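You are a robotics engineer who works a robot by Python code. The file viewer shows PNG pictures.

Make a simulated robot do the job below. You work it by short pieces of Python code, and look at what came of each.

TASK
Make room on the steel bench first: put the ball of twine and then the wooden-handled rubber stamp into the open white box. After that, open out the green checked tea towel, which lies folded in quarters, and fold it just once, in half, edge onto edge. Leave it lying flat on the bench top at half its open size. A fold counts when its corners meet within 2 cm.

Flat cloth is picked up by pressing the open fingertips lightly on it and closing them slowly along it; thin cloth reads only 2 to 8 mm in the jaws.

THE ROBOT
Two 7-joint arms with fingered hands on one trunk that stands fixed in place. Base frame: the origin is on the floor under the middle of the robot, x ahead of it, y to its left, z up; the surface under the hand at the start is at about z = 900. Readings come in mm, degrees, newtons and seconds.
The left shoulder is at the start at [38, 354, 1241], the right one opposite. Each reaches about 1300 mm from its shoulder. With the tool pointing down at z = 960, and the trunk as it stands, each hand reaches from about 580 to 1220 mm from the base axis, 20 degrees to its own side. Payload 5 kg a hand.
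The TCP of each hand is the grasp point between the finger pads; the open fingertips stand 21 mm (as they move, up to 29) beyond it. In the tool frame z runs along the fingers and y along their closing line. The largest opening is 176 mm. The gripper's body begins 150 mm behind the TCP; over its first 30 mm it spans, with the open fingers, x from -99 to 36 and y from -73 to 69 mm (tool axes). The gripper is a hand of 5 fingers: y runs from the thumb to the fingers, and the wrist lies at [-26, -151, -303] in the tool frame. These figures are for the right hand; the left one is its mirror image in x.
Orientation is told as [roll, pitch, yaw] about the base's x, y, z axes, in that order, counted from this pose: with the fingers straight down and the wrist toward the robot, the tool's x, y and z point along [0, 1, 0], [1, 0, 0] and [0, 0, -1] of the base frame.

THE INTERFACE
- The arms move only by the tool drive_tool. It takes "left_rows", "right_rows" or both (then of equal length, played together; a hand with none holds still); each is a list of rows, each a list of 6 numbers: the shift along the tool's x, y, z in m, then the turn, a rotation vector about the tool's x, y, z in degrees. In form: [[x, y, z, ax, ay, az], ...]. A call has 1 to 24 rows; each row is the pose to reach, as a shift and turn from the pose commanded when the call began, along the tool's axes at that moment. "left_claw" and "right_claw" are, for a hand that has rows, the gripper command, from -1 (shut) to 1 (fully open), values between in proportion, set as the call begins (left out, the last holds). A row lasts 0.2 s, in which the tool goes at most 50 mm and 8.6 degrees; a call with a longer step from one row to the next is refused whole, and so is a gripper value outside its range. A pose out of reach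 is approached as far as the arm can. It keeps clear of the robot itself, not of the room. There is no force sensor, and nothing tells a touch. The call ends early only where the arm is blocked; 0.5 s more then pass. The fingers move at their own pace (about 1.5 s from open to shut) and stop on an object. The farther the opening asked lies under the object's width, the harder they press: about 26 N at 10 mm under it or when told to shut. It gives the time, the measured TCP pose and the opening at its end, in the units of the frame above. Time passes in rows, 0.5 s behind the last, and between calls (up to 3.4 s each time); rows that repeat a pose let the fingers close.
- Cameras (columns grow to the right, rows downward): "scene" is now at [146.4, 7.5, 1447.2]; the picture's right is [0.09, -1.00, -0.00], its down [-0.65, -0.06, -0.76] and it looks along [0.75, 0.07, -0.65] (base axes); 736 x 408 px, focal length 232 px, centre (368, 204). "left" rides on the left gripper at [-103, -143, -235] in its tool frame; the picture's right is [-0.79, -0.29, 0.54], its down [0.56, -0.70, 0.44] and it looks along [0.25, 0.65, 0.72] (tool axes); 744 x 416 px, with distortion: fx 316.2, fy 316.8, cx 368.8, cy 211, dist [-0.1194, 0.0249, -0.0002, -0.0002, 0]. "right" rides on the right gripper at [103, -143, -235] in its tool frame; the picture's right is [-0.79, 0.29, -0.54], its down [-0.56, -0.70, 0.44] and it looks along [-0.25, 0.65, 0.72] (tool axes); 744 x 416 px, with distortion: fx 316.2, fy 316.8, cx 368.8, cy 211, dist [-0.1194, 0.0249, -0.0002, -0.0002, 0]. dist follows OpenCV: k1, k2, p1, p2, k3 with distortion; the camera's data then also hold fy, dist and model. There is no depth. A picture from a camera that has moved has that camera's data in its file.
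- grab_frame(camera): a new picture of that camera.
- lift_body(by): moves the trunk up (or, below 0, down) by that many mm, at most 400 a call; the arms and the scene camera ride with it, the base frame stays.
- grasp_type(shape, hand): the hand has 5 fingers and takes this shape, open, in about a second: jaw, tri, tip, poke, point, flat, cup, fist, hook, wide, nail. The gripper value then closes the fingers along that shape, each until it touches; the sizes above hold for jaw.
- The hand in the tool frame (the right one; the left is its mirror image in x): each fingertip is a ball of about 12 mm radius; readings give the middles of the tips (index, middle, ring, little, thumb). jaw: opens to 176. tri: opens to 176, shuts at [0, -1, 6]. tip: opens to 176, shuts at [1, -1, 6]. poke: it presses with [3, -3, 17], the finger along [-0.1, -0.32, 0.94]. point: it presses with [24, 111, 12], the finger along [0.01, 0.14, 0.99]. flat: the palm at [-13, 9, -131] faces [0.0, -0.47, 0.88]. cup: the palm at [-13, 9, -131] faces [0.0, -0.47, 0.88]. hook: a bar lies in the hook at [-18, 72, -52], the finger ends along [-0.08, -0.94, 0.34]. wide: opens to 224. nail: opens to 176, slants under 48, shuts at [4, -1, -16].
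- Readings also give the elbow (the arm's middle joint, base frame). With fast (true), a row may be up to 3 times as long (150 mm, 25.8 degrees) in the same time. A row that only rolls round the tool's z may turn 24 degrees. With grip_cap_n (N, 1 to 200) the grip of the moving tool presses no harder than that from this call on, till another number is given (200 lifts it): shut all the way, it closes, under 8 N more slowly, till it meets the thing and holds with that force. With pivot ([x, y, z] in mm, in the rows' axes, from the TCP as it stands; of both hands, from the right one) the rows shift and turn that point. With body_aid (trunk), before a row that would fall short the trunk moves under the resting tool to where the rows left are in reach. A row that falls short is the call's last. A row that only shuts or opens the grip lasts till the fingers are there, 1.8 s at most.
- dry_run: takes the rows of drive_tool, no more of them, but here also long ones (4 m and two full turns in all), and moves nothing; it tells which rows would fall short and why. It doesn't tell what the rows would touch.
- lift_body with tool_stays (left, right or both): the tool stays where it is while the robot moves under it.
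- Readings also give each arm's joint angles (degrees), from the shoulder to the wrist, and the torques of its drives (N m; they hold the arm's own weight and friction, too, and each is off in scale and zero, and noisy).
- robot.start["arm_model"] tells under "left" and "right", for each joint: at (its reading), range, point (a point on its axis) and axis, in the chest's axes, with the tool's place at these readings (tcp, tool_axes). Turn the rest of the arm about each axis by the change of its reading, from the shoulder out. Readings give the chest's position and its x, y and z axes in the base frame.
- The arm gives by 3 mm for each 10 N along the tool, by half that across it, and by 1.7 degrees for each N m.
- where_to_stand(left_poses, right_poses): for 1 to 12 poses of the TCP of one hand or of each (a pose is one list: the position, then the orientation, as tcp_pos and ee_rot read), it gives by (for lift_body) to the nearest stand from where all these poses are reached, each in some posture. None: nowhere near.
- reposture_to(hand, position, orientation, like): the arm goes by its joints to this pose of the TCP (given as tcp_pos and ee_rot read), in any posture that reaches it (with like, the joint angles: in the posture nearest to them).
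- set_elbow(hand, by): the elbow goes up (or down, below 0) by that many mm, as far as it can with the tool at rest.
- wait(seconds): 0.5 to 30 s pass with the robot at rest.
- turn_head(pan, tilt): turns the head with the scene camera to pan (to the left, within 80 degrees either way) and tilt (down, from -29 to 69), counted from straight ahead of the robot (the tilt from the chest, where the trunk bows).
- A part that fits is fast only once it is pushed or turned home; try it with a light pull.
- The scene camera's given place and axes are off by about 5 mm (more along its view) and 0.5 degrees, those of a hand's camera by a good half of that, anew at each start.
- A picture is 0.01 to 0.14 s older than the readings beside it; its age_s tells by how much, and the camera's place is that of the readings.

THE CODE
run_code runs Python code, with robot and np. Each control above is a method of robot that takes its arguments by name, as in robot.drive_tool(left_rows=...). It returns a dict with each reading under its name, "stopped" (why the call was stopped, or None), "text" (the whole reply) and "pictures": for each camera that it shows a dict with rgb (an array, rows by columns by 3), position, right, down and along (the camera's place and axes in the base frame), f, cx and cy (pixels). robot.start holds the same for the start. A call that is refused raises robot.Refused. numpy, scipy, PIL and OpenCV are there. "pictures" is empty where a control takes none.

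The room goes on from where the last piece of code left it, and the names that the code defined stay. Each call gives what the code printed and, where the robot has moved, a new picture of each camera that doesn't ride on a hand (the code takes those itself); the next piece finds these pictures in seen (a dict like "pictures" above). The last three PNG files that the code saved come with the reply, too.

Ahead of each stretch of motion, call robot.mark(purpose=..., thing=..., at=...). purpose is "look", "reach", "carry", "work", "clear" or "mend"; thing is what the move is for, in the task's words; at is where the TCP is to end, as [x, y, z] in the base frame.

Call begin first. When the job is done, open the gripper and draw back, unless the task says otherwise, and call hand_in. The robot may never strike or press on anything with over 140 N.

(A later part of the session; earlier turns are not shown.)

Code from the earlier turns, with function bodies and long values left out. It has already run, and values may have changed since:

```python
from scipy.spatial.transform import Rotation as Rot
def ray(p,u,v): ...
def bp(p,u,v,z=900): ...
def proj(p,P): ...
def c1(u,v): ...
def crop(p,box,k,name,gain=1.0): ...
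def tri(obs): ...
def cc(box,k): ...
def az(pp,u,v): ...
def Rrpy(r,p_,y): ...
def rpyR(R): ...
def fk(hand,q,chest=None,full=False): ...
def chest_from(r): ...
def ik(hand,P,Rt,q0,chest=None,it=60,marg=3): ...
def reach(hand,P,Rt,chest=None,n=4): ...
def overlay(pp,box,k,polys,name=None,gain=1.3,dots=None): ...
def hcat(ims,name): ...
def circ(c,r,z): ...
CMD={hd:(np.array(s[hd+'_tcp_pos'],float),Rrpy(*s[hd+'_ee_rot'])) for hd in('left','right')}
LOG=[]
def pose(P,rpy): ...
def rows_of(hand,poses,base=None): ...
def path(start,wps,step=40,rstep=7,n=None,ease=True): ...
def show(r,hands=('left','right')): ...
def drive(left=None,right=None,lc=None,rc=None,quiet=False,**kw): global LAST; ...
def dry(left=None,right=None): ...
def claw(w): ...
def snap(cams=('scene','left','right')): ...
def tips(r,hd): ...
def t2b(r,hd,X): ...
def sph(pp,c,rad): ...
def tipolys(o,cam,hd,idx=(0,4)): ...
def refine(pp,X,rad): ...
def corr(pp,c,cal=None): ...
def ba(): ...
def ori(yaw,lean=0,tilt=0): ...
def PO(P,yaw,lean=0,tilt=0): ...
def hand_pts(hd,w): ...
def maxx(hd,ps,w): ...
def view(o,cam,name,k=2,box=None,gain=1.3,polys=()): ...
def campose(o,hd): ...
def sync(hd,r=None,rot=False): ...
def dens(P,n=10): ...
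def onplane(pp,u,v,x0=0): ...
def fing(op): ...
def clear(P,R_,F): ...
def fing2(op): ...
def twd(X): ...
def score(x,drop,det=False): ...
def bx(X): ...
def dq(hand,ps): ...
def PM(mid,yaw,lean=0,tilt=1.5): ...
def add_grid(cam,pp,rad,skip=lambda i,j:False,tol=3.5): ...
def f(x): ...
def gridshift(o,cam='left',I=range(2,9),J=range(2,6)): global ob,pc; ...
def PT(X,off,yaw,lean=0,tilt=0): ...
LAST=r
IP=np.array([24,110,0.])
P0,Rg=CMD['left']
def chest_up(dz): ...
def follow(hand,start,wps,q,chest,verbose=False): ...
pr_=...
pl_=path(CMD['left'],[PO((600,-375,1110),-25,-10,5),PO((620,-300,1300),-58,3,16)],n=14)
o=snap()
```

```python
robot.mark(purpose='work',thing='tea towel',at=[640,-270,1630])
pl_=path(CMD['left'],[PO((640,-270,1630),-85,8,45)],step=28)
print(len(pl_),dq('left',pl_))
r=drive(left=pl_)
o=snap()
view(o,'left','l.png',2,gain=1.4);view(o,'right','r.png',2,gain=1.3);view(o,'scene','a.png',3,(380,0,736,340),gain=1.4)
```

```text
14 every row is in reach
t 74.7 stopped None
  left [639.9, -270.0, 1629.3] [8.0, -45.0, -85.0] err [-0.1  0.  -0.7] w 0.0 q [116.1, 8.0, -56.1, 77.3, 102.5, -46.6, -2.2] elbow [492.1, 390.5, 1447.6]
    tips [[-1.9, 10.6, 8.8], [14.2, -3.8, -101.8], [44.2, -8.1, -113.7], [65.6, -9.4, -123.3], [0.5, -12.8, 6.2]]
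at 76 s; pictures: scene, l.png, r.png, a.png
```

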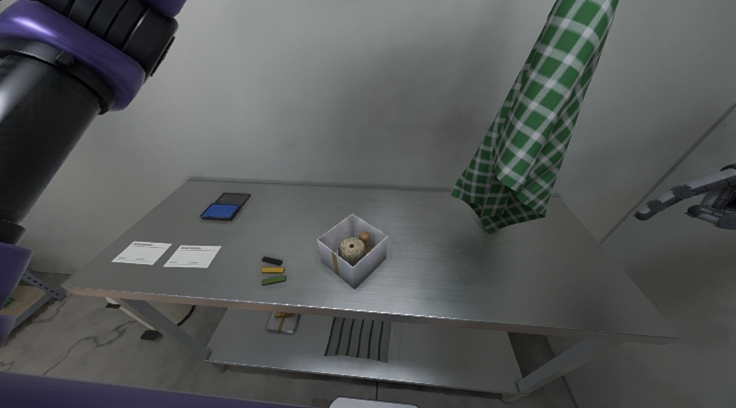

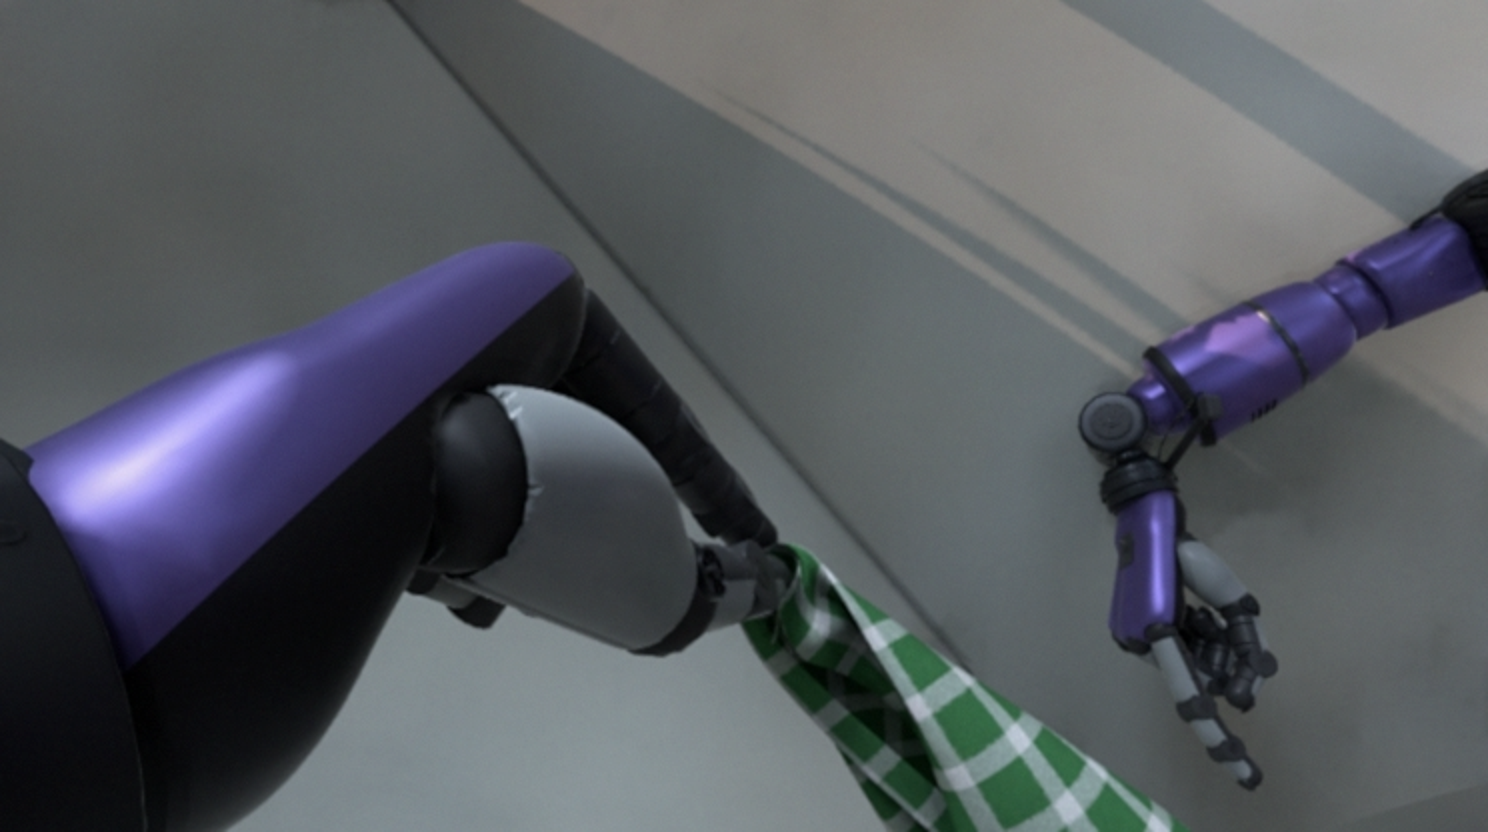

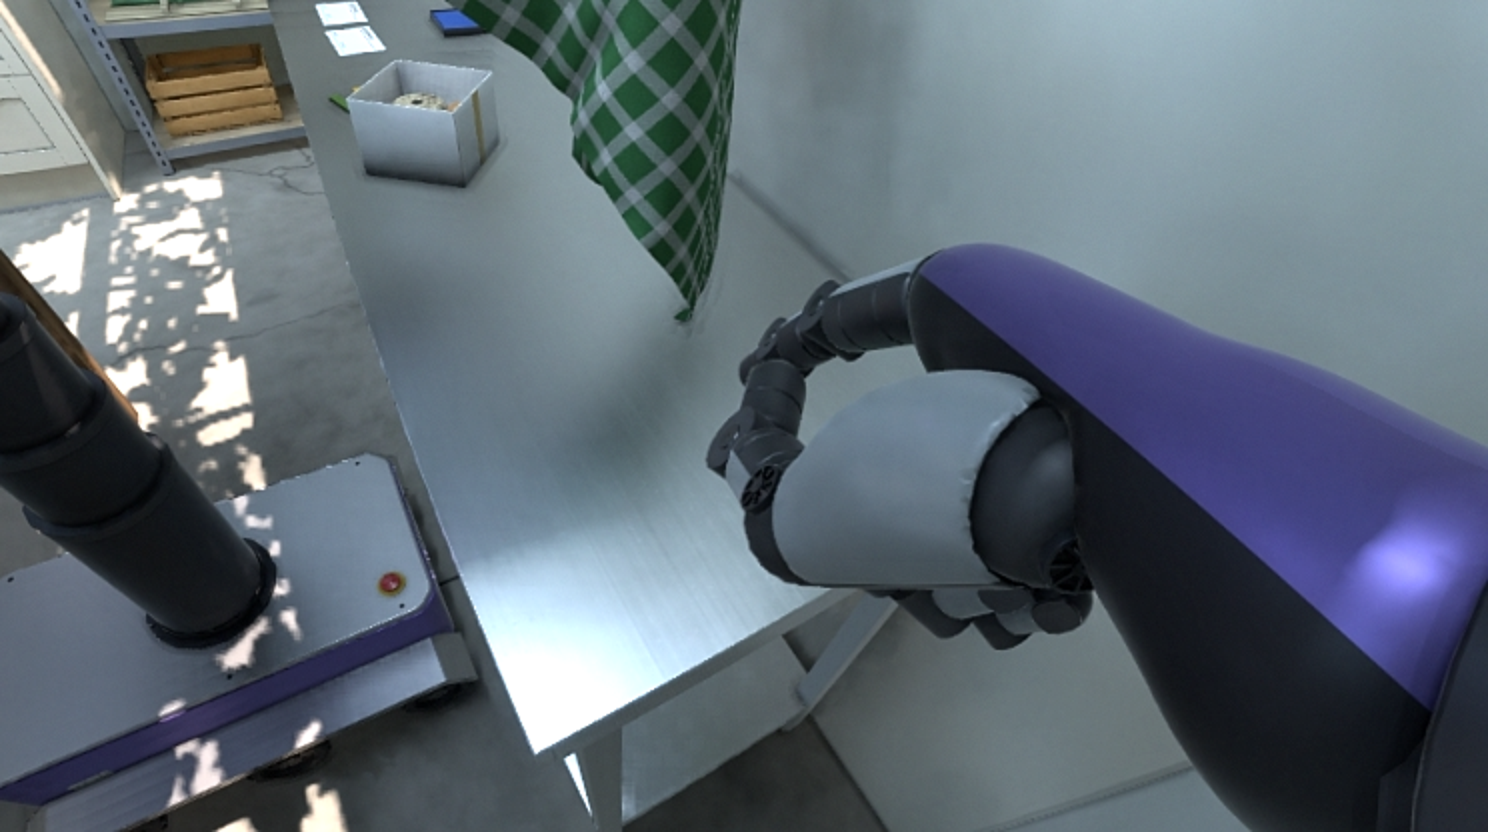

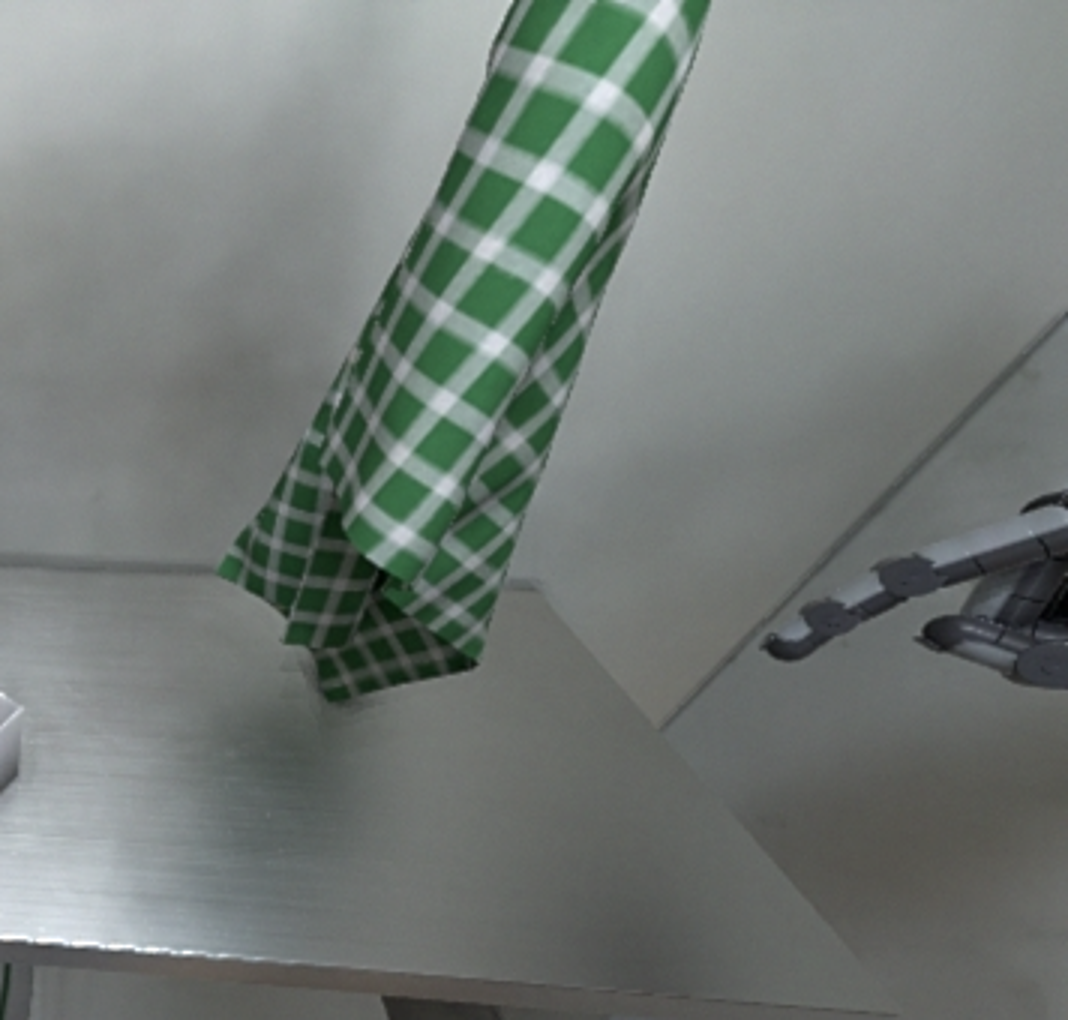

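```python
o=snap()
view(o,'scene','a.png',6,(430,60,620,250),gain=1.6);view(o,'right','r.png',6,(200,0,400,180),gain=1.5)
```

```text
at 81 s; pictures: a.png, r.png
```

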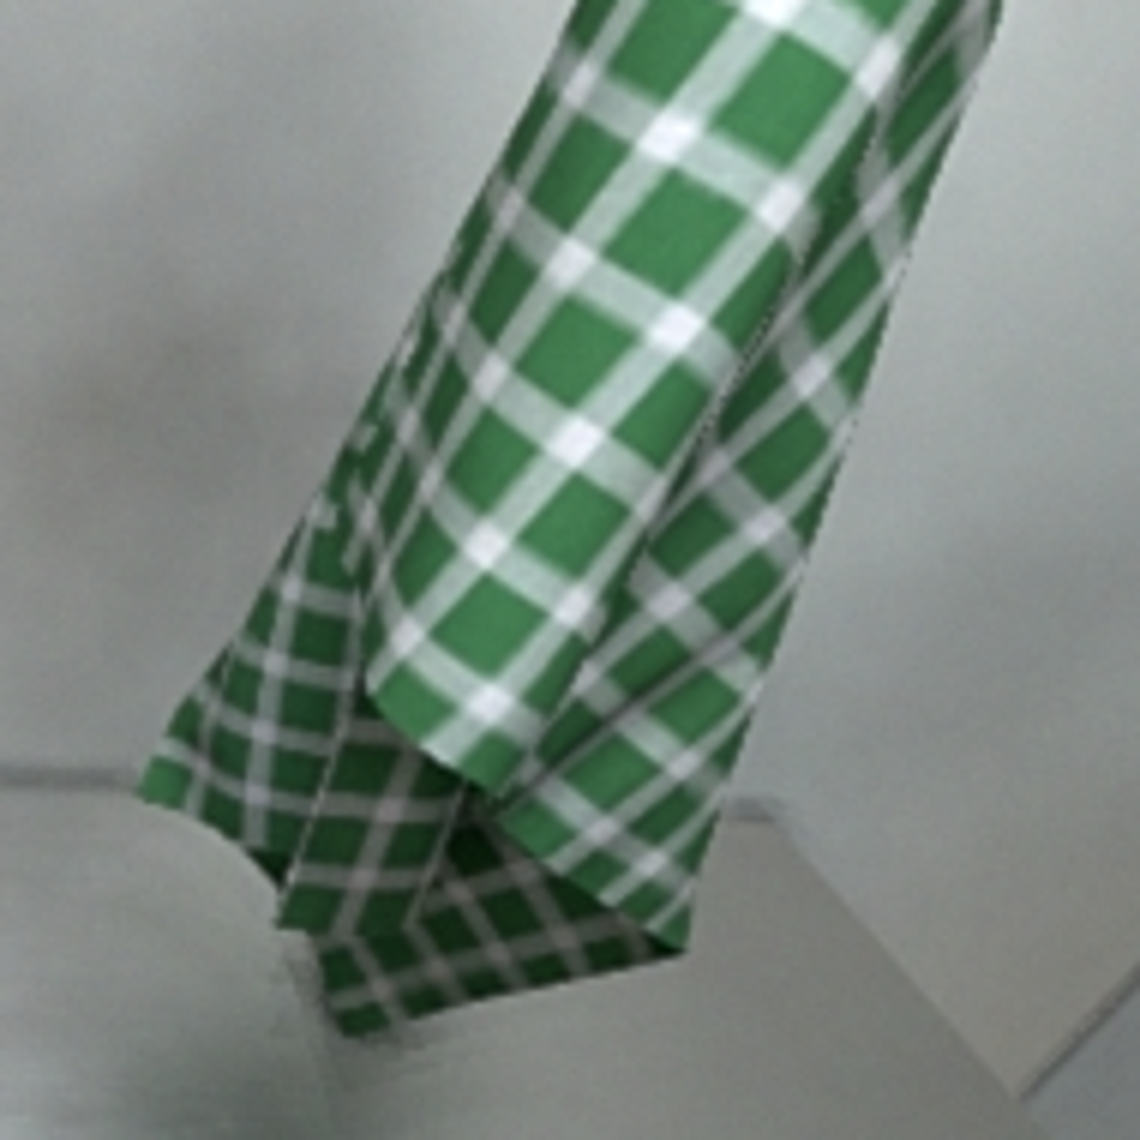

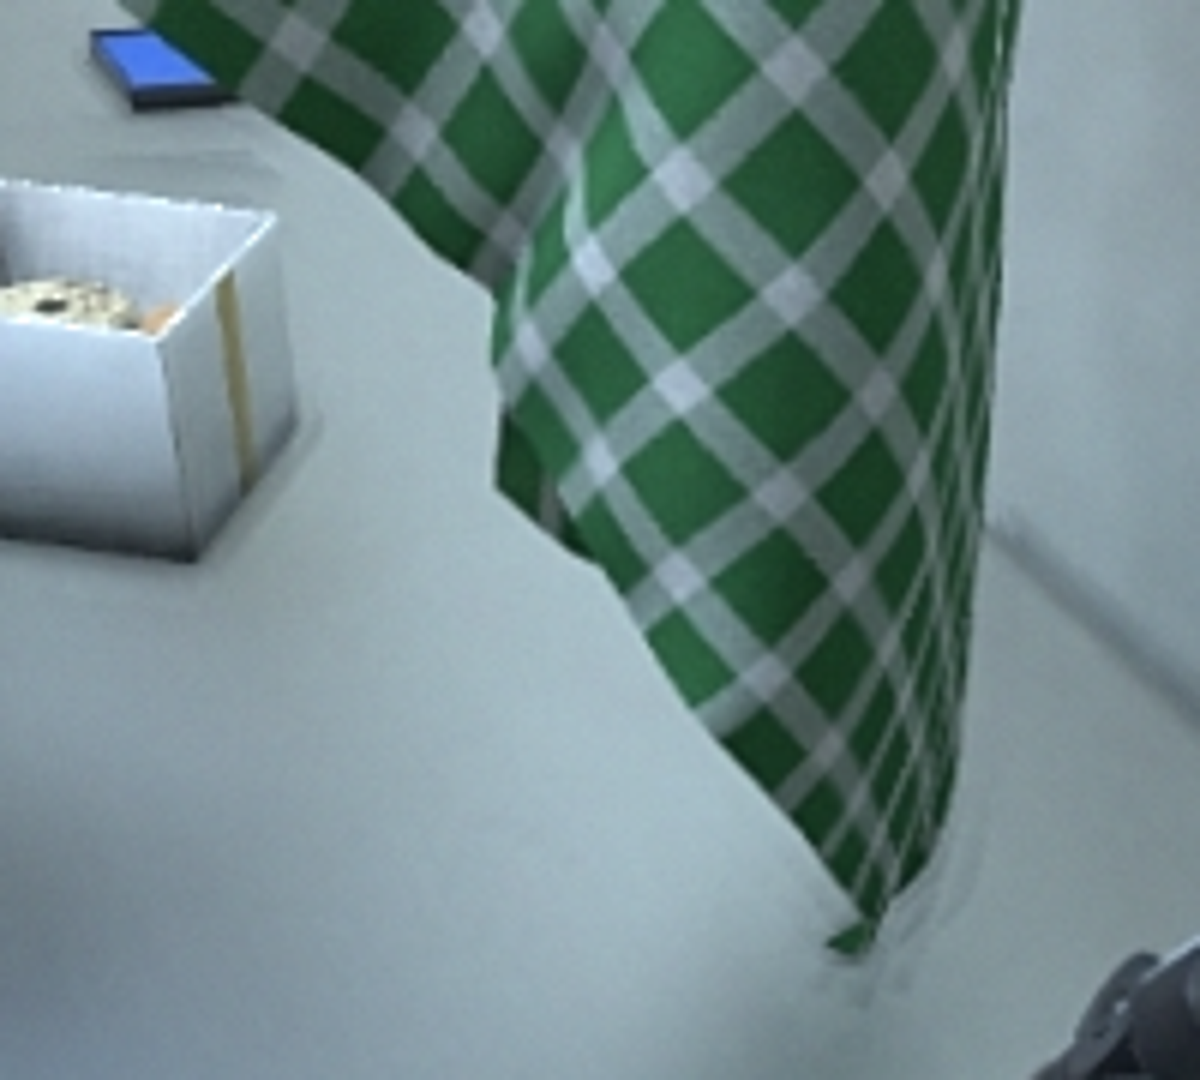

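```python
SS,SR=corr(o['scene'],'scene'),corr(o['right'],'right');cS=cc((430,60),6);cR=cc((200,0),6)
PIN=tips(LAST,'left')[[0,4]].mean(0);print(PIN)
def atdist(pp,uv,P,L):
    d=ray(pp,*uv);w=pp['position']-P;b=d@w;disc=b*b-(w@w-L*L);return pp['position']+d*(-b+np.sqrt(max(disc,0)))
for n,uv,L in[('lefttip',(140,795),640),('Q1?',(278,925),625),('Q1?',(278,925),640),('Q3?',(500,800),445),('flute',(410,930),640)]:
    X=atdist(SS,cS(*uv),PIN,L);print(n,X,(proj(SR,X)[0]-[200,0]+.5)*6)
for a in[(278,925),(140,795),(410,930)]:
    for b in[(498,488),(590,558)]:
        X,e=tri([(SS,*cS(*a)),(SR,*cR(*b))]);print(a,b,X,e,np.linalg.norm(X-PIN))
print(tri([(SS,*cS(345,1035)),(SR,*cR(828,948))]),tri([(SS,*cS(688,950)),(SR,*cR(497,375))]))
view(o,'scene','a.png',14,(445,150,535,240),gain=2.4)
```

```text
[ 640.6 -274.5 1623.2]
lefttip [ 755.9 -210.4  996.9] [876.1 500.5]
Q1? [ 654.7 -255.4  998.7] [677.1 605.9]
Q1? [ 671.3 -264.   984. ] [732.5 649. ]
Q3? [ 427.7 -178.  1243.4] [-379.8 -355.3]
flute [ 670.6 -326.   986. ] [820.5 745.3]
(278, 925) (498, 488) [ 606.  -231.5 1038.3] [2.5, 2.5] 587.4633660521514
(278, 925) (590, 558) [ 630.9 -244.3 1016.4] [2.5, 2.5] 607.5834876681777
(140, 795) (498, 488) [ 641.8 -183.6 1039.3] [34.5, 34.5] 590.9621620473059
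(140, 795) (590, 558) [ 670.8 -194.9 1015.7] [36.2, 36.2] 613.4229729533042
(410, 930) (498, 488) [ 588.  -273.3 1059.3] [0.5, 0.5] 566.3374863948733
(410, 930) (590, 558) [ 609.9 -287.1 1040.3] [0.7, 0.7] 583.8854991525496
(array([ 681.5, -326. ,  899.2]), [0.0, 0.0]) (array([ 551.6, -339.7, 1112. ]), [18.0, 18.0])
at 81 s; pictures: a.png
```

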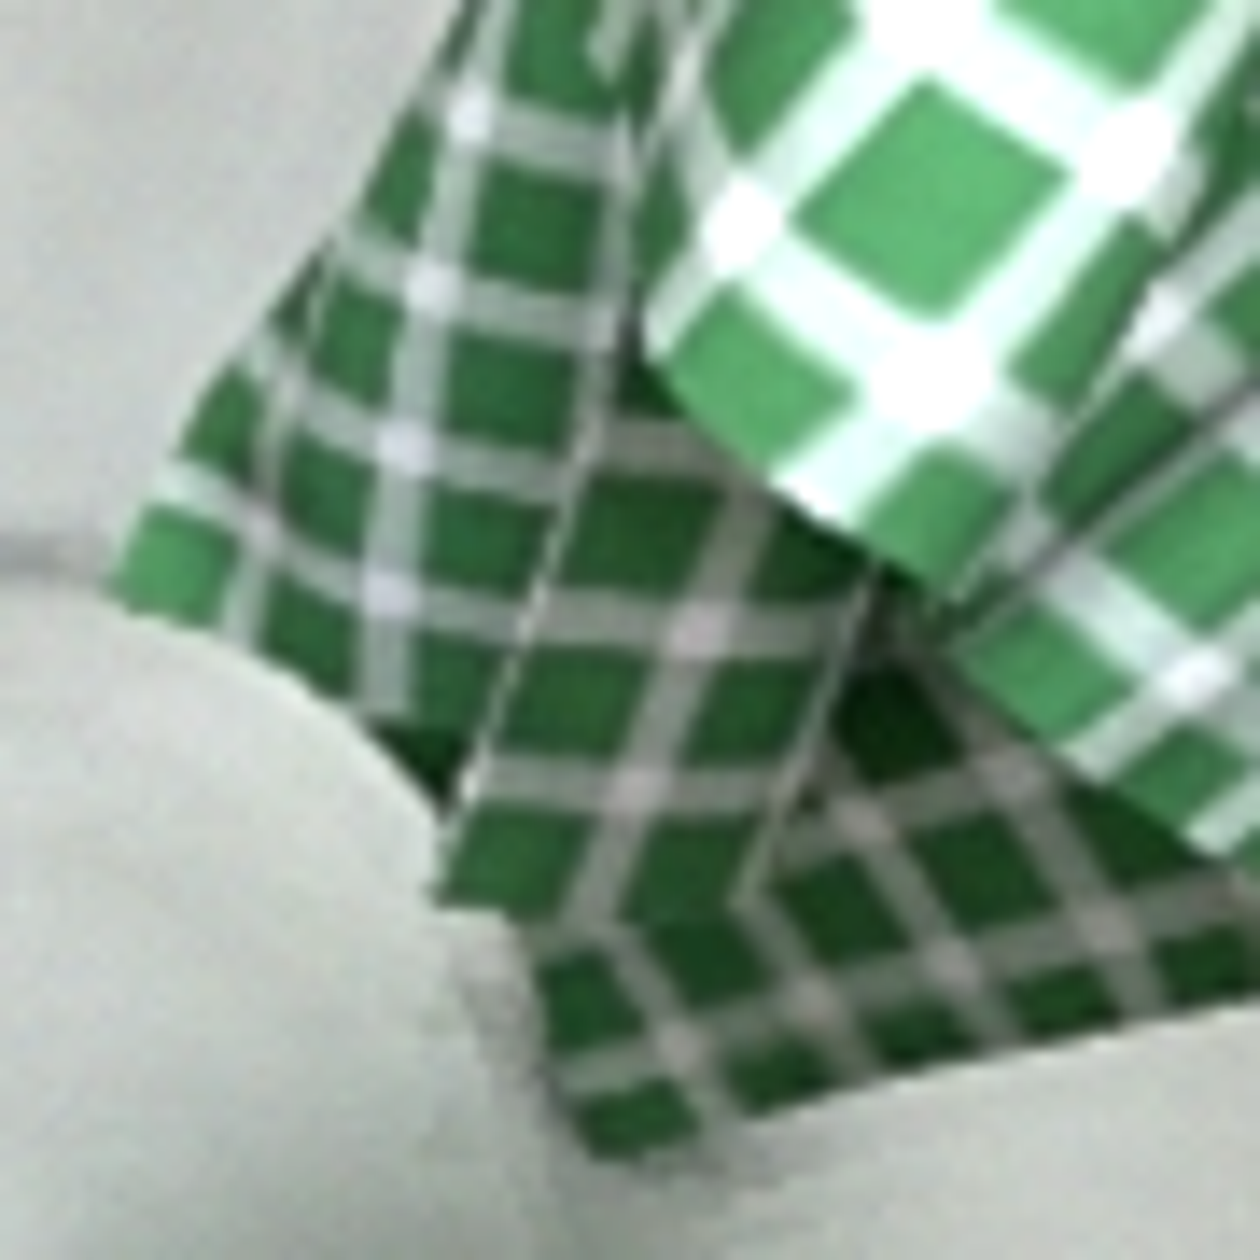

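```python
c14=cc((445,150),14)
view(o,'right','r.png',20,(275,55,320,105),gain=3.0)
for nm,uv in dict(corner=(438,897),s1=(588,920),flute=(742,905),x1=(632,787),x2=(702,632),e1=(478,778),e2=(533,608),e3=(580,465)).items():
    print(nm,[(np.round(atdist(SS,c14(*uv),PIN,L)).tolist()) for L in(520,555,590,600)])
for L in(575,585,595,605): 
    X=atdist(SS,c14(438,897),PIN,L);print(L,X,(proj(SR,X)[0]-[275,55]+.5)*20)
```

```text
corner [[506.0, -178.0, 1130.0], [566.0, -210.0, 1077.0], [614.0, -234.0, 1035.0], [626.0, -240.0, 1024.0]]
s1 [[508.0, -201.0, 1126.0], [565.0, -234.0, 1075.0], [611.0, -261.0, 1034.0], [623.0, -268.0, 1024.0]]
flute [[520.0, -230.0, 1119.0], [574.0, -263.0, 1072.0], [618.0, -291.0, 1034.0], [629.0, -298.0, 1024.0]]
x1 [[555.0, -226.0, 1113.0], [608.0, -256.0, 1069.0], [652.0, -281.0, 1033.0], [663.0, -288.0, 1024.0]]
x2 [[608.0, -257.0, 1105.0], [656.0, -284.0, 1069.0], [699.0, -308.0, 1037.0], [710.0, -315.0, 1029.0]]
e1 [[551.0, -200.0, 1116.0], [606.0, -228.0, 1071.0], [652.0, -252.0, 1034.0], [664.0, -258.0, 1024.0]]
e2 [[610.0, -229.0, 1106.0], [661.0, -254.0, 1069.0], [705.0, -276.0, 1037.0], [716.0, -282.0, 1028.0]]
e3 [[658.0, -251.0, 1104.0], [706.0, -275.0, 1072.0], [748.0, -297.0, 1044.0], [760.0, -302.0, 1036.0]]
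575 [ 594.5 -224.  1052.3] [ 22.8 346.4]
585 [ 607.5 -230.7 1040.8] [190.1 475.2]
595 [ 620.1 -237.2 1029.7] [346.3 595.7]
605 [ 632.2 -243.4 1019.1] [492.9 709.1]
at 81 s; pictures: r.png
```

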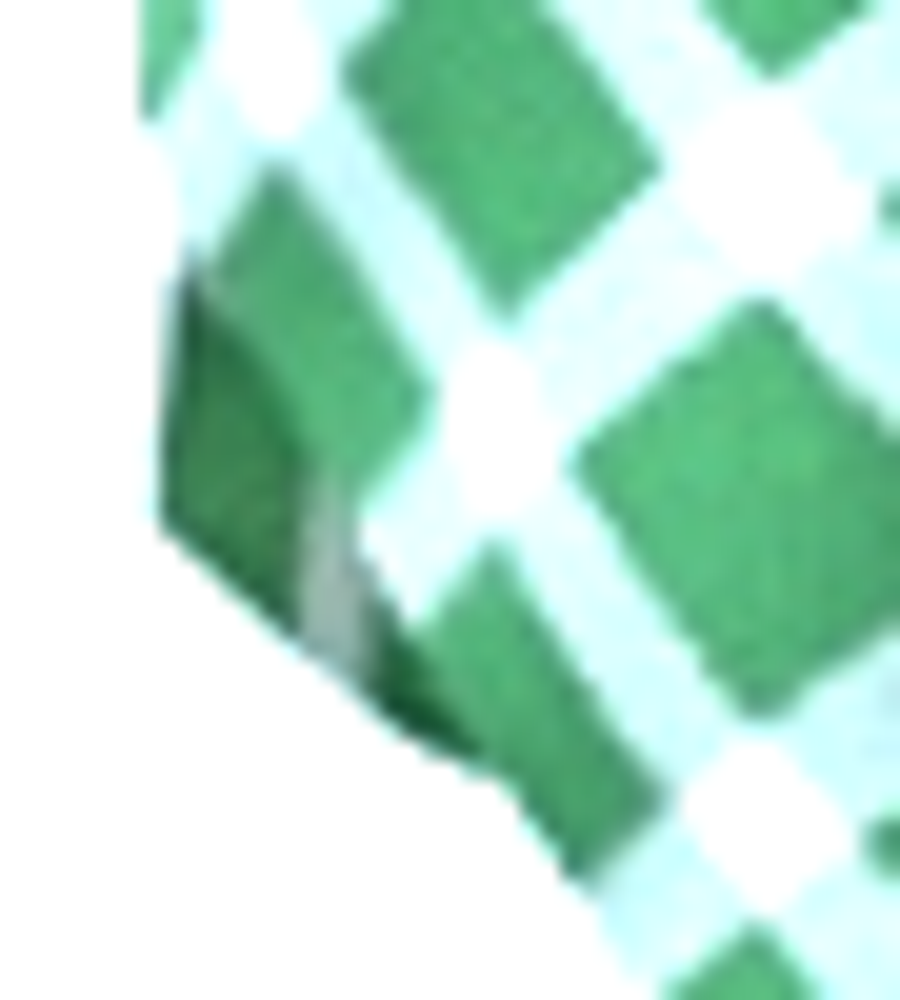

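```python
c20=cc((275,55),20)
Q1,e=tri([(SS,*c14(438,897)),(SR,*c20(158,520))]);print(Q1,e)
S1,e=tri([(SS,*c14(588,920)),(SR,*c20(330,668))]);print(S1,e,np.linalg.norm(S1-Q1),np.degrees(np.arctan2(*(S1-Q1)[1::-1])))
for dz in(0,250):
  ch=chest_up(dz)
  for yaw,lean in[(20,-65),(30,-65),(45,-65),(0,-65),(30,-50)]:
    Rg=ori(yaw,lean);G=Q1+[8,-13,14]
    wps=[PO((440,-520,1060),60,-20),PO((440,-300,1060),50,-50),(G-90*Rg[:,2],Rg),(G,Rg)]
    q0=ik('right',*CMD['right'],LAST['right_joint angles'],ch)[0]
    q,w,pts=follow('right',CMD['right'],wps,q0,ch)
    q2,w2,pts2=follow('right',(G,Rg),[PO((680,-400,1180),-10,-30),PO((800,-600,1400),-60,10,10),PO((430,-610,940),-65,20)],q,ch)
    print(dz,yaw,lean,q,round(w,3),'elbow',pts[3],'wrist',pts[5],'|',q2,round(w2,3))
```

```text
[ 605.9 -231.1 1038.9] [2.5, 2.5]
[ 609.  -259.7 1035.8] [0.0, 0.0] 29.021820982213256 -83.66350101208731
0 20 -65 [ 160.3  -21.8 -141.8  133.2   79.   -66.4   90.7] 0.513 elbow [ 269.9 -149.  1641.7] wrist [ 382.2  -48.2 1204.7] | [ 162.2  122.8 -137.1  143.    52.7 -109.    88.4] 0.272
0 30 -65 [ 161.2  -19.4 -142.5  140.    65.3  -66.1   96.2] 0.516 elbow [ 267.1 -168.5 1652.6] wrist [ 351.7  -91.4 1204.7] | [ 162.2  122.8 -137.1  143.    52.7 -109.    88.4] 0.272
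0 45 -65 [ 161.5  -17.5 -146.   143.    50.2  -63.3   97.4] 0.504 elbow [ 268.8 -185.2 1658.9] wrist [ 350.7 -125.7 1207.8] | [ 162.2  122.8 -137.1  143.    52.7 -109.    88.4] 0.272
0 0 -65 [ 151.5  -20.  -141.7  118.5   97.4  -79.    81.7] 0.511 elbow [ 332.1 -163.  1609.1] wrist [ 462.8   19.2 1204.9] | [ 162.2  122.8 -137.1  143.    52.7 -109.    88.4] 0.272
0 30 -50 [ 160.3   -1.4 -142.2  141.    62.3  -60.5   90.3] 0.524 elbow [ 288.1 -320.8 1681. ] wrist [ 375.9 -133.2 1267.7] | [ 162.2  122.8 -137.1  143.    52.7 -109.    88.4] 0.272
250 20 -65 [  22.7   13.9  -59.9  121.9  -51.2 -107.7   -7.2] 0.419 elbow [ 222.7 -444.  1026.7] wrist [ 381.9  -48.3 1205. ] | [ -4.9 -22.   46.1 142.7   0.1 -79.1  19.3] 0.035
250 30 -65 [  27.    22.7  -66.6  127.9  -42.7 -105.3   -3.3] 0.419 elbow [ 246.4 -516.6 1056.6] wrist [ 351.5  -91.6 1205. ] | [ -4.9 -22.   46.1 142.7   0.1 -79.1  19.3] 0.035
250 45 -65 [ 41.9  36.8 -83.9 135.4 -30.2 -99.9   9. ] 0.415 elbow [ 311.8 -624.4 1155.4] wrist [ 321.  -164.9 1204.9] | [ -4.9 -22.   46.1 142.7   0.1 -79.1  19.3] 0.037
250 0 -65 [  19.9   -1.3  -48.8  108.3  -66.6 -111.2   -8.5] 0.416 elbow [ 207.3 -315.8 1014.6] wrist [ 462.8   19.1 1204.9] | [ -4.9 -22.   46.1 142.7   0.1 -79.1  19.3] 0.035
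250 30 -50 [  21.8   20.4  -52.3  133.4  -29.7 -102.5   -5.1] 0.406 elbow [ 215.  -501.5 1038.7] wrist [ 375.5 -133.5 1267.8] | [ -4.9 -22.   46.1 142.7   0.1 -79.1  19.3] 0.038
at 81 s; pictures: none, as the robot has not moved
```

```python
sync('left');sync('right')
def rz(a): return Rot.from_euler('z',a,degrees=True).as_matrix()
for dlt,pos in[(60,(720,-230,1650)),(80,(720,-200,1650)),(80,(750,-230,1650)),(100,(740,-160,1650))]:
    tl=(np.array(pos,float),rz(dlt)@CMD['left'][1])
    print('L',dlt,dq('left',path(CMD['left'],[tl],step=60,rstep=15)))
    c=tl[0]+rz(dlt)@(Q1-CMD['left'][0]);n=96+dlt
    for dy,lean in[(0,-68),(-25,-68)]:
        Rg=ori(n-90+dy,lean);G=c+14*np.array([-np.cos(np.radians(n)),-np.sin(np.radians(n)),1])
        wps=[PO((540,-480,1090),(40+n-90+dy)/2,-20),(G-80*Rg[:,2],Rg),(G,Rg)]
        ps=path(CMD['right'],wps,step=60,rstep=15)
        q,w,pts=follow('right',CMD['right'],wps,LAST['right_joint angles'],chest_up(0))
        print('   R',dy,G,dq('right',ps),q,round(w,3),pts[3],pts[5])
```

```text
L 60 every row is in reach
   R 0 [ 682.  -245.7 1073.6] right hand would fall short: row 5, 6, 7, 8, 9, 10, 11 (row 5: joint 4 at its end (1 is at the shoulder); short by 9.0 mm and 2.0 degrees; the last pose is in reach with the trunk moved by 100.0 mm; with body_aid the robot looks for a place from which the rows [ 144.8   26.8 -146.   143.    15.3  -64.5   58.6] 0.313 [ 370.  -562.3 1568.3] [ 416.  -252.9 1227.9]
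   R -25 [ 682.  -245.7 1073.6] right hand would fall short: row 5, 6, 7, 8, 9, 10, 11 (row 5: joint 4 at its end (1 is at the shoulder); short by 45.0 mm and 8.0 degrees; another posture of the arm reaches the last pose; with body_aid the robot looks for a place from which the rows are in r [ 152.6   -4.2 -145.9  139.9   45.3  -74.7   85.2] 0.183 [ 344.6 -298.1 1643.5] [ 390.6 -140.2 1211.4]
L 80 every row is in reach
   R 0 [ 689.7 -227.7 1073.6] right hand would fall short: row 6, 7, 8, 9, 10, 11 (row 6: joint 4 at its end (1 is at the shoulder); short by 28.0 mm and 6.0 degrees; another posture of the arm reaches the last pose; with body_aid the robot looks for a place from which the rows are in reac [ 140.4   54.1 -146.   143.    -5.4  -36.9   39.2] 0.282 [ 292.7 -747.3 1439.3] [ 429.4 -366.4 1215.8]
   R -25 [ 689.7 -227.7 1073.6] right hand would fall short: row 5, 6, 7, 8, 9, 10, 11 (row 5: joint 4 at its end (1 is at the shoulder); short by 24.0 mm and 5.0 degrees; the last pose is in reach with the trunk moved by 50.0 mm; with body_aid the robot looks for a place from which the rows [ 146.3   15.5 -146.   143.    20.9  -71.6   68.7] 0.27 [ 381.5 -469.1 1600.9] [ 401.  -211.  1217.9]
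L 80 every row is in reach
   R 0 [ 719.7 -257.7 1073.6] right hand would fall short: row 6, 7, 8, 9, 10 (row 6: joint 4 at its end (1 is at the shoulder); short by 19.0 mm and 4.0 degrees; another posture of the arm reaches the last pose; with body_aid the robot looks for a place from which the rows are in reach) [ 136.1   61.  -141.4  141.5   -1.2  -34.6   29.2] 0.217 [ 270.5 -780.4 1390.9] [ 438.9 -389.2 1211.3]
   R -25 [ 719.7 -257.7 1073.6] right hand would fall short: row 5, 6, 7, 8, 9, 10, 11 (row 5: joint 4 at its end (1 is at the shoulder); short by 18.0 mm and 4.0 degrees; another posture of the arm reaches the last pose; with body_aid the robot looks for a place from which the rows are in r [ 142.4   27.4 -146.   143.    14.   -70.7   59.4] 0.25 [ 382.4 -566.7 1552.9] [ 415.8 -255.  1213.1]
L 100 left hand would fall short: row 8 (row 8: the arm would meet the robot's body; short by 6.0 mm and 4.0 degrees; the last pose is in reach with the trunk moved by 100.0 mm; with body_aid the robot looks for a place from which the rows are in reach)
   R 0 [ 721.  -196.4 1073.6] every row is in reach [ 93.8  69.7 -92.9 132.8  59.2 -16.9 -47.1] 0.049 [ 262.2 -810.4 1233.7] [ 502.1 -415.8 1211.1]
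   R -25 [ 721.  -196.4 1073.6] right hand would fall short: row 6, 7, 8, 9, 10, 11, 12 (row 6: joint 4 at its end (1 is at the shoulder); short by 25.0 mm and 4.0 degrees; another posture of the arm reaches the last pose; with body_aid the robot looks for a place from which the rows are in  [ 140.3   39.1 -146.   142.5   -3.8  -51.6   51. ] 0.257 [ 357.1 -654.  1503.3] [ 429.8 -303.  1211.3]
at 81 s; pictures: scene
```

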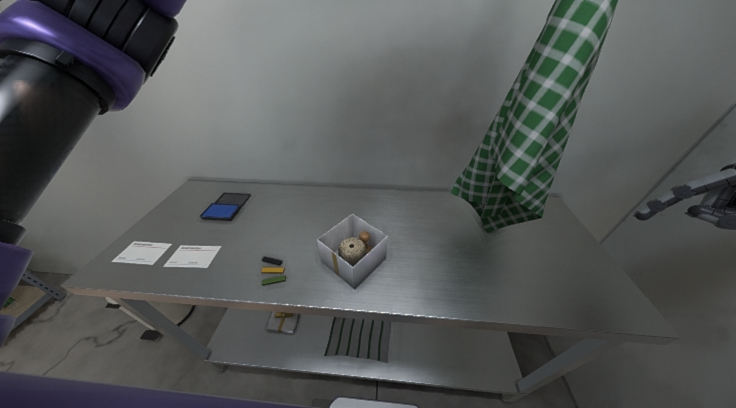

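```python
def ypath(p0,a0,p1,a1,n):
    t=np.linspace(0,1,n+1)[1:];t=0.5*t+0.5*(3*t*t-2*t**3)
    return [PO(np.array(p0)*(1-u)+np.array(p1)*u,*(np.array(a0)*(1-u)+np.array(a1)*u)) for u in t]
def fol(hand,ps,q,ch):
    w=0
    for P,R_ in ps: q,e,pts=ik(hand,P,R_,q,ch,marg=1);w=max(w,e)
    return q,w,pts
ch=chest_up(0)
for pos in[(560,-280,1660)]:
  for a in[(-170,45,0),(-180,60,-10),(-190,60,-20),(-190,45,-20),(-210,60,-30),(-200,75,-20),(-210,45,-35),(-230,60,-45)]:
    ps=ypath(CMD['left'][0],(-85,8,45),pos,a,22)
    q,w,pts=fol('left',ps,LAST['left_joint angles'],ch)
    print(pos,a,q,round(w,3),pts[3],pts[5],dq('left',ps)[:150])
for c,yaw,lean in[((600,-260,1070),60,55),((600,-260,1070),40,55),((580,-260,1070),80,55)]:
    Rg=ori(yaw,lean);G=np.array(c,float);ps=path(CMD['right'],[(G-100*Rg[:,2],Rg),(G,Rg)],step=60,rstep=15)
    q,w,pts=fol('right',ps,LAST['right_joint angles'],ch);print('R',yaw,q,round(w,3),pts[5],dq('right',ps)[:150])
```

```text
(560, -280, 1660) (-170, 45, 0) [ 130.4  -18.   -29.6   24.   118.2 -107.4 -102.4] 0.107 [ 356.7  149.1 1582.9] [ 665.5  -22.1 1881.4] left hand would fall short: row 14, 15, 16, 17, 18, 19, 20, 21, 22 (row 14: the arm is stretched; short by 4.0 mm and 5.0 degrees; the last pose is in
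(560, -280, 1660) (-180, 60, -10) [ 130.7  -18.1  -35.1   20.8  126.  -106.4 -125.6] 0.002 [ 416.3  177.9 1538.2] [ 677.9  -30.7 1857.2] left hand would fall short: row 21, 22 (row 21: the arm is stretched; short by 3.0 mm and 4.0 degrees; the last pose is in reach with the trunk moved 
(560, -280, 1660) (-190, 60, -20) [ 138.7  -22.   -31.3    3.   120.1 -114.  -146.4] 0.064 [ 420.5  180.9 1534.8] [ 671.2  -26.5 1863.2] left hand would fall short: row 13, 14, 15, 16, 17, 18, 19, 20, 21, 22 (row 13: the arm is stretched; short by 5.0 mm and 7.0 degrees; the last pose i
(560, -280, 1660) (-190, 45, -20) [ 135.6  -15.7  -46.    23.   128.6 -109.2 -130.1] 0.226 [ 338.9  141.4 1593.3] [ 634.6  -23.5 1908. ] left hand would fall short: row 10, 11, 12, 13, 14, 15, 16, 17, 18, 19, 20, 21, 22 (row 10: the arm is stretched; short by 6.0 mm and 8.0 degrees; the
(560, -280, 1660) (-210, 60, -30) [ 131.5  -14.1  -56.4   25.4  146.  -107.1 -159.4] 0.242 [ 374.   137.6 1559.4] [ 686.3  -41.  1849.7] left hand would fall short: row 9, 10, 11, 12, 13, 14, 15, 16, 17, 18, 19, 20, 21, 22 (row 9: the arm is stretched; short by 3.0 mm and 4.0 degrees; t
(560, -280, 1660) (-200, 75, -20) [ 132.4  -22.   -32.1    3.   132.6 -114.  -158.5] 0.092 [ 451.9  185.2 1493.8] [ 738.8  -20.2 1792.5] left hand would fall short: row 18, 19, 20, 21, 22 (row 18: the arm is stretched; short by 4.0 mm and 7.0 degrees; the last pose is in reach with the 
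(560, -280, 1660) (-210, 45, -35) [ 141.   -13.   -73.7   25.5  152.1 -106.5 -159.9] 0.243 [ 341.6  133.3 1586.1] [ 619.4  -46.8 1908.8] left hand would fall short: row 8, 9, 10, 11, 12, 13, 14, 15, 16, 17, 18, 19, 20, 21, 22 (row 8: the arm is stretched; short by 5.0 mm and 8.0 degrees
(560, -280, 1660) (-230, 60, -45) [ 128.2  -15.9  -41.6   23.   130.8 -109.7 -165.1] 0.545 [ 378.4  143.3 1558.7] [ 710.   -22.2 1835.1] left hand would fall short: row 8, 9, 10, 11, 12, 13, 14, 15, 16, 17, 18, 19, 20, 21, 22 (row 8: the arm is stretched; short by 6.0 mm and 10.0 degree
R 60 [ 63.8  50.2 -46.2  92.4 130.2 -86.8   0.1] 0.0 [ 752.4 -522.1 1222. ] every row is in reach
R 40 [ 59.4  63.8 -47.  106.7 128.8 -64.9   9.9] 0.0 [ 653.6 -558.4 1222. ] every row is in reach
R 80 [  68.1   40.2  -48.4   83.6  131.5 -103.7   -7.6] 0.0 [ 812.8 -454.2 1222. ] every row is in reach
at 81 s; pictures: scene
```

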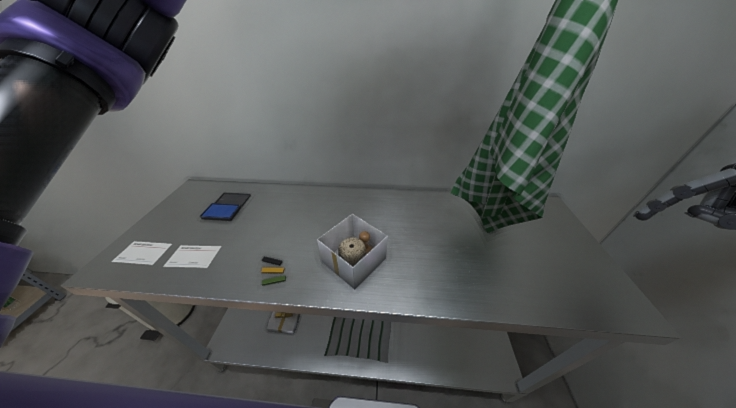

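```python
for pos in[(570,-190,1660),(540,-170,1660)]:
  for a in[(-180,80,-10),(-190,80,-20),(-200,85,-25),(-190,70,-20),(-210,85,-30)]:
    ps=ypath(CMD['left'][0],(-85,8,45),pos,a,24)
    q,w,pts=fol('left',ps,LAST['left_joint angles'],ch)
    print(pos,a,q,round(w,3),pts[3],pts[5],dq('left',ps)[:110],'z',ps[-1][1][:,2],'y',ps[-1][1][:,1])
print(max(np.degrees((Rot.from_matrix(a[1]).inv()*Rot.from_matrix(b[1])).magnitude()) for a,b in zip(ps,ps[1:])))
```

```text
(570, -190, 1660) (-180, 80, -10) [ 107.7   -4.2  -27.9   59.3  128.4  -91.7 -122.1] 0.002 [ 531.6  299.4 1381.8] [ 704.7  103.8 1763.1] every row is in reach z [ 0.  -1.  -0.2] y [-1.  -0.  -0.2]
(570, -190, 1660) (-190, 80, -20) [ 113.2   -8.   -27.3   45.9  129.8 -104.2 -138.2] 0.002 [ 511.3  266.8 1425.6] [ 733.9   79.4 1784.8] every row is in reach z [-0.1 -1.  -0.2] y [-0.9  0.2 -0.3]
(570, -190, 1660) (-200, 85, -25) [ 118.9  -11.   -33.7   29.   139.9 -114.  -156.8] 0.001 [ 486.   237.5 1465.8] [ 779.6   52.4 1771.2] every row is in reach z [-0.3 -0.9 -0.1] y [-0.9  0.3 -0.4]
(570, -190, 1660) (-190, 70, -20) [ 120.3   -9.2  -30.7   37.9  128.1 -109.5 -135.6] 0.002 [ 483.   254.6 1479.3] [ 714.    64.5 1831.7] every row is in reach z [-0.  -0.9 -0.3] y [-0.9  0.2 -0.3]
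(570, -190, 1660) (-210, 85, -30) [ 122.6   -7.6  -57.9   28.9  163.  -114.  -170.9] 0.098 [ 479.5  256.1 1486. ] [ 782.9   40.3 1759.9] left hand would fall short: row 21, 22, 23, 24 (row 21: joint 5, 6 at its end (1 is at the shoulder); short by z [-0.5 -0.9 -0.1] y [-0.8  0.4 -0.5]
(540, -170, 1660) (-180, 80, -10) [ 105.8   -2.2  -27.    66.5  128.8  -89.7 -117.7] 0.002 [ 537.5  317.6 1366.6] [ 674.8  123.8 1763.1] every row is in reach z [ 0.  -1.  -0.2] y [-1.  -0.  -0.2]
(540, -170, 1660) (-190, 80, -20) [ 110.2   -5.8  -26.3   55.2  130.7 -101.7 -132.7] 0.002 [ 523.1  286.6 1402.9] [ 704.    99.4 1784.9] every row is in reach z [-0.1 -1.  -0.2] y [-0.9  0.2 -0.3]
(540, -170, 1660) (-200, 85, -25) [ 112.1  -10.1  -23.8   43.7  133.5 -111.2 -147. ] 0.002 [ 511.4  251.2 1417.3] [ 749.8   72.4 1770.7] every row is in reach z [-0.3 -0.9 -0.1] y [-0.9  0.3 -0.4]
(540, -170, 1660) (-190, 70, -20) [ 116.8   -6.5  -29.3   48.8  129.2 -106.8 -129.2] 0.002 [ 500.6  278.8 1454.6] [ 684.1   84.5 1831.8] every row is in reach z [-0.  -0.9 -0.3] y [-0.9  0.2 -0.3]
(540, -170, 1660) (-210, 85, -30) [ 122.    -5.6  -55.8   33.8  163.  -114.  -168. ] 0.046 [ 484.6  273.8 1483.4] [ 767.6   47.9 1770.8] left hand would fall short: row 23, 24 (row 23: joint 5, 6 at its end (1 is at the shoulder); short by 4.0 mm  z [-0.5 -0.9 -0.1] y [-0.8  0.4 -0.5]
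8.469193111931032
at 81 s; pictures: scene
```

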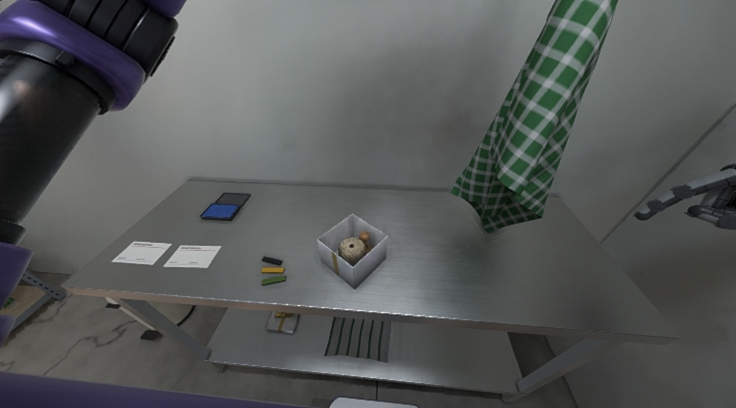

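```python
robot.mark(purpose='work',thing='tea towel',at=[560,-195,1668])
ps=ypath(CMD['left'][0],(-85,8,45),(560,-195,1668),(-186,80,-15),24)
ps=[(np.r_[P[:2],min(1668,CMD['left'][0][2]+10*(i+1))],R_) for i,(P,R_) in enumerate(ps)]
print(dq('left',ps))
r=drive(left=ps)
r=robot.grasp_type(shape='tip',hand='right');LAST=r;LOG.append(r);show(r,['right'])
```

```text
every row is in reach
t 87.3 stopped None
  left [565.0, -193.5, 1665.7] [80.1, 14.9, 174.1] err [ 5.   1.5 -2.3] w 0.0 q [115.2, -1.3, -42.2, 51.3, 144.1, -93.5, -135.8] elbow [493.1, 319.9, 1442.9]
    tips [[-1.9, 10.6, 8.8], [14.2, -3.8, -101.8], [44.2, -8.1, -113.7], [65.6, -9.4, -123.3], [0.5, -12.8, 6.2]]
t 88.5 stopped None
  right [506.8, -661.0, 1078.8] [25.2, -0.3, 40.3] err [0.  0.  0.1] w 162.5 q [59.9, 98.4, -48.1, 97.9, 136.7, -79.6, -31.5] elbow [11.3, -853.0, 1286.2]
    tips [[0.4, 99.7, 4.8], [-16.6, -7.2, -83.6], [-43.5, -13.8, -98.0], [-62.9, -15.3, -112.0], [1.0, -94.6, 6.1]]
at 89 s; pictures: scene
```

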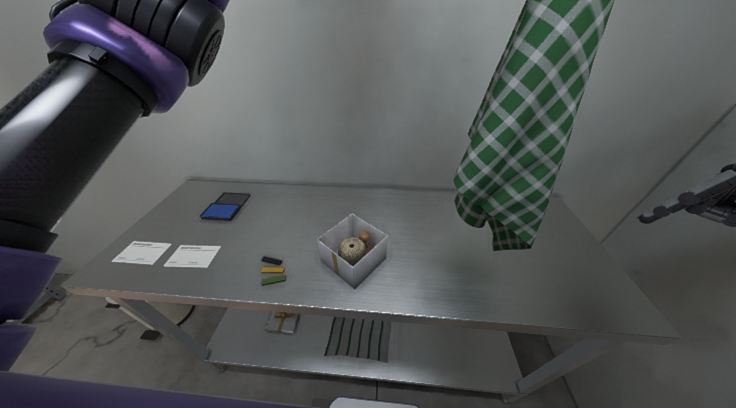

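```python
o=snap()
view(o,'scene','a.png',4,(400,0,660,280),gain=1.6);view(o,'right','r.png',4,(150,0,450,220),gain=1.5);view(o,'left','l.png',2,gain=1.4)
```

```text
at 90 s; pictures: a.png, r.png, l.png
```

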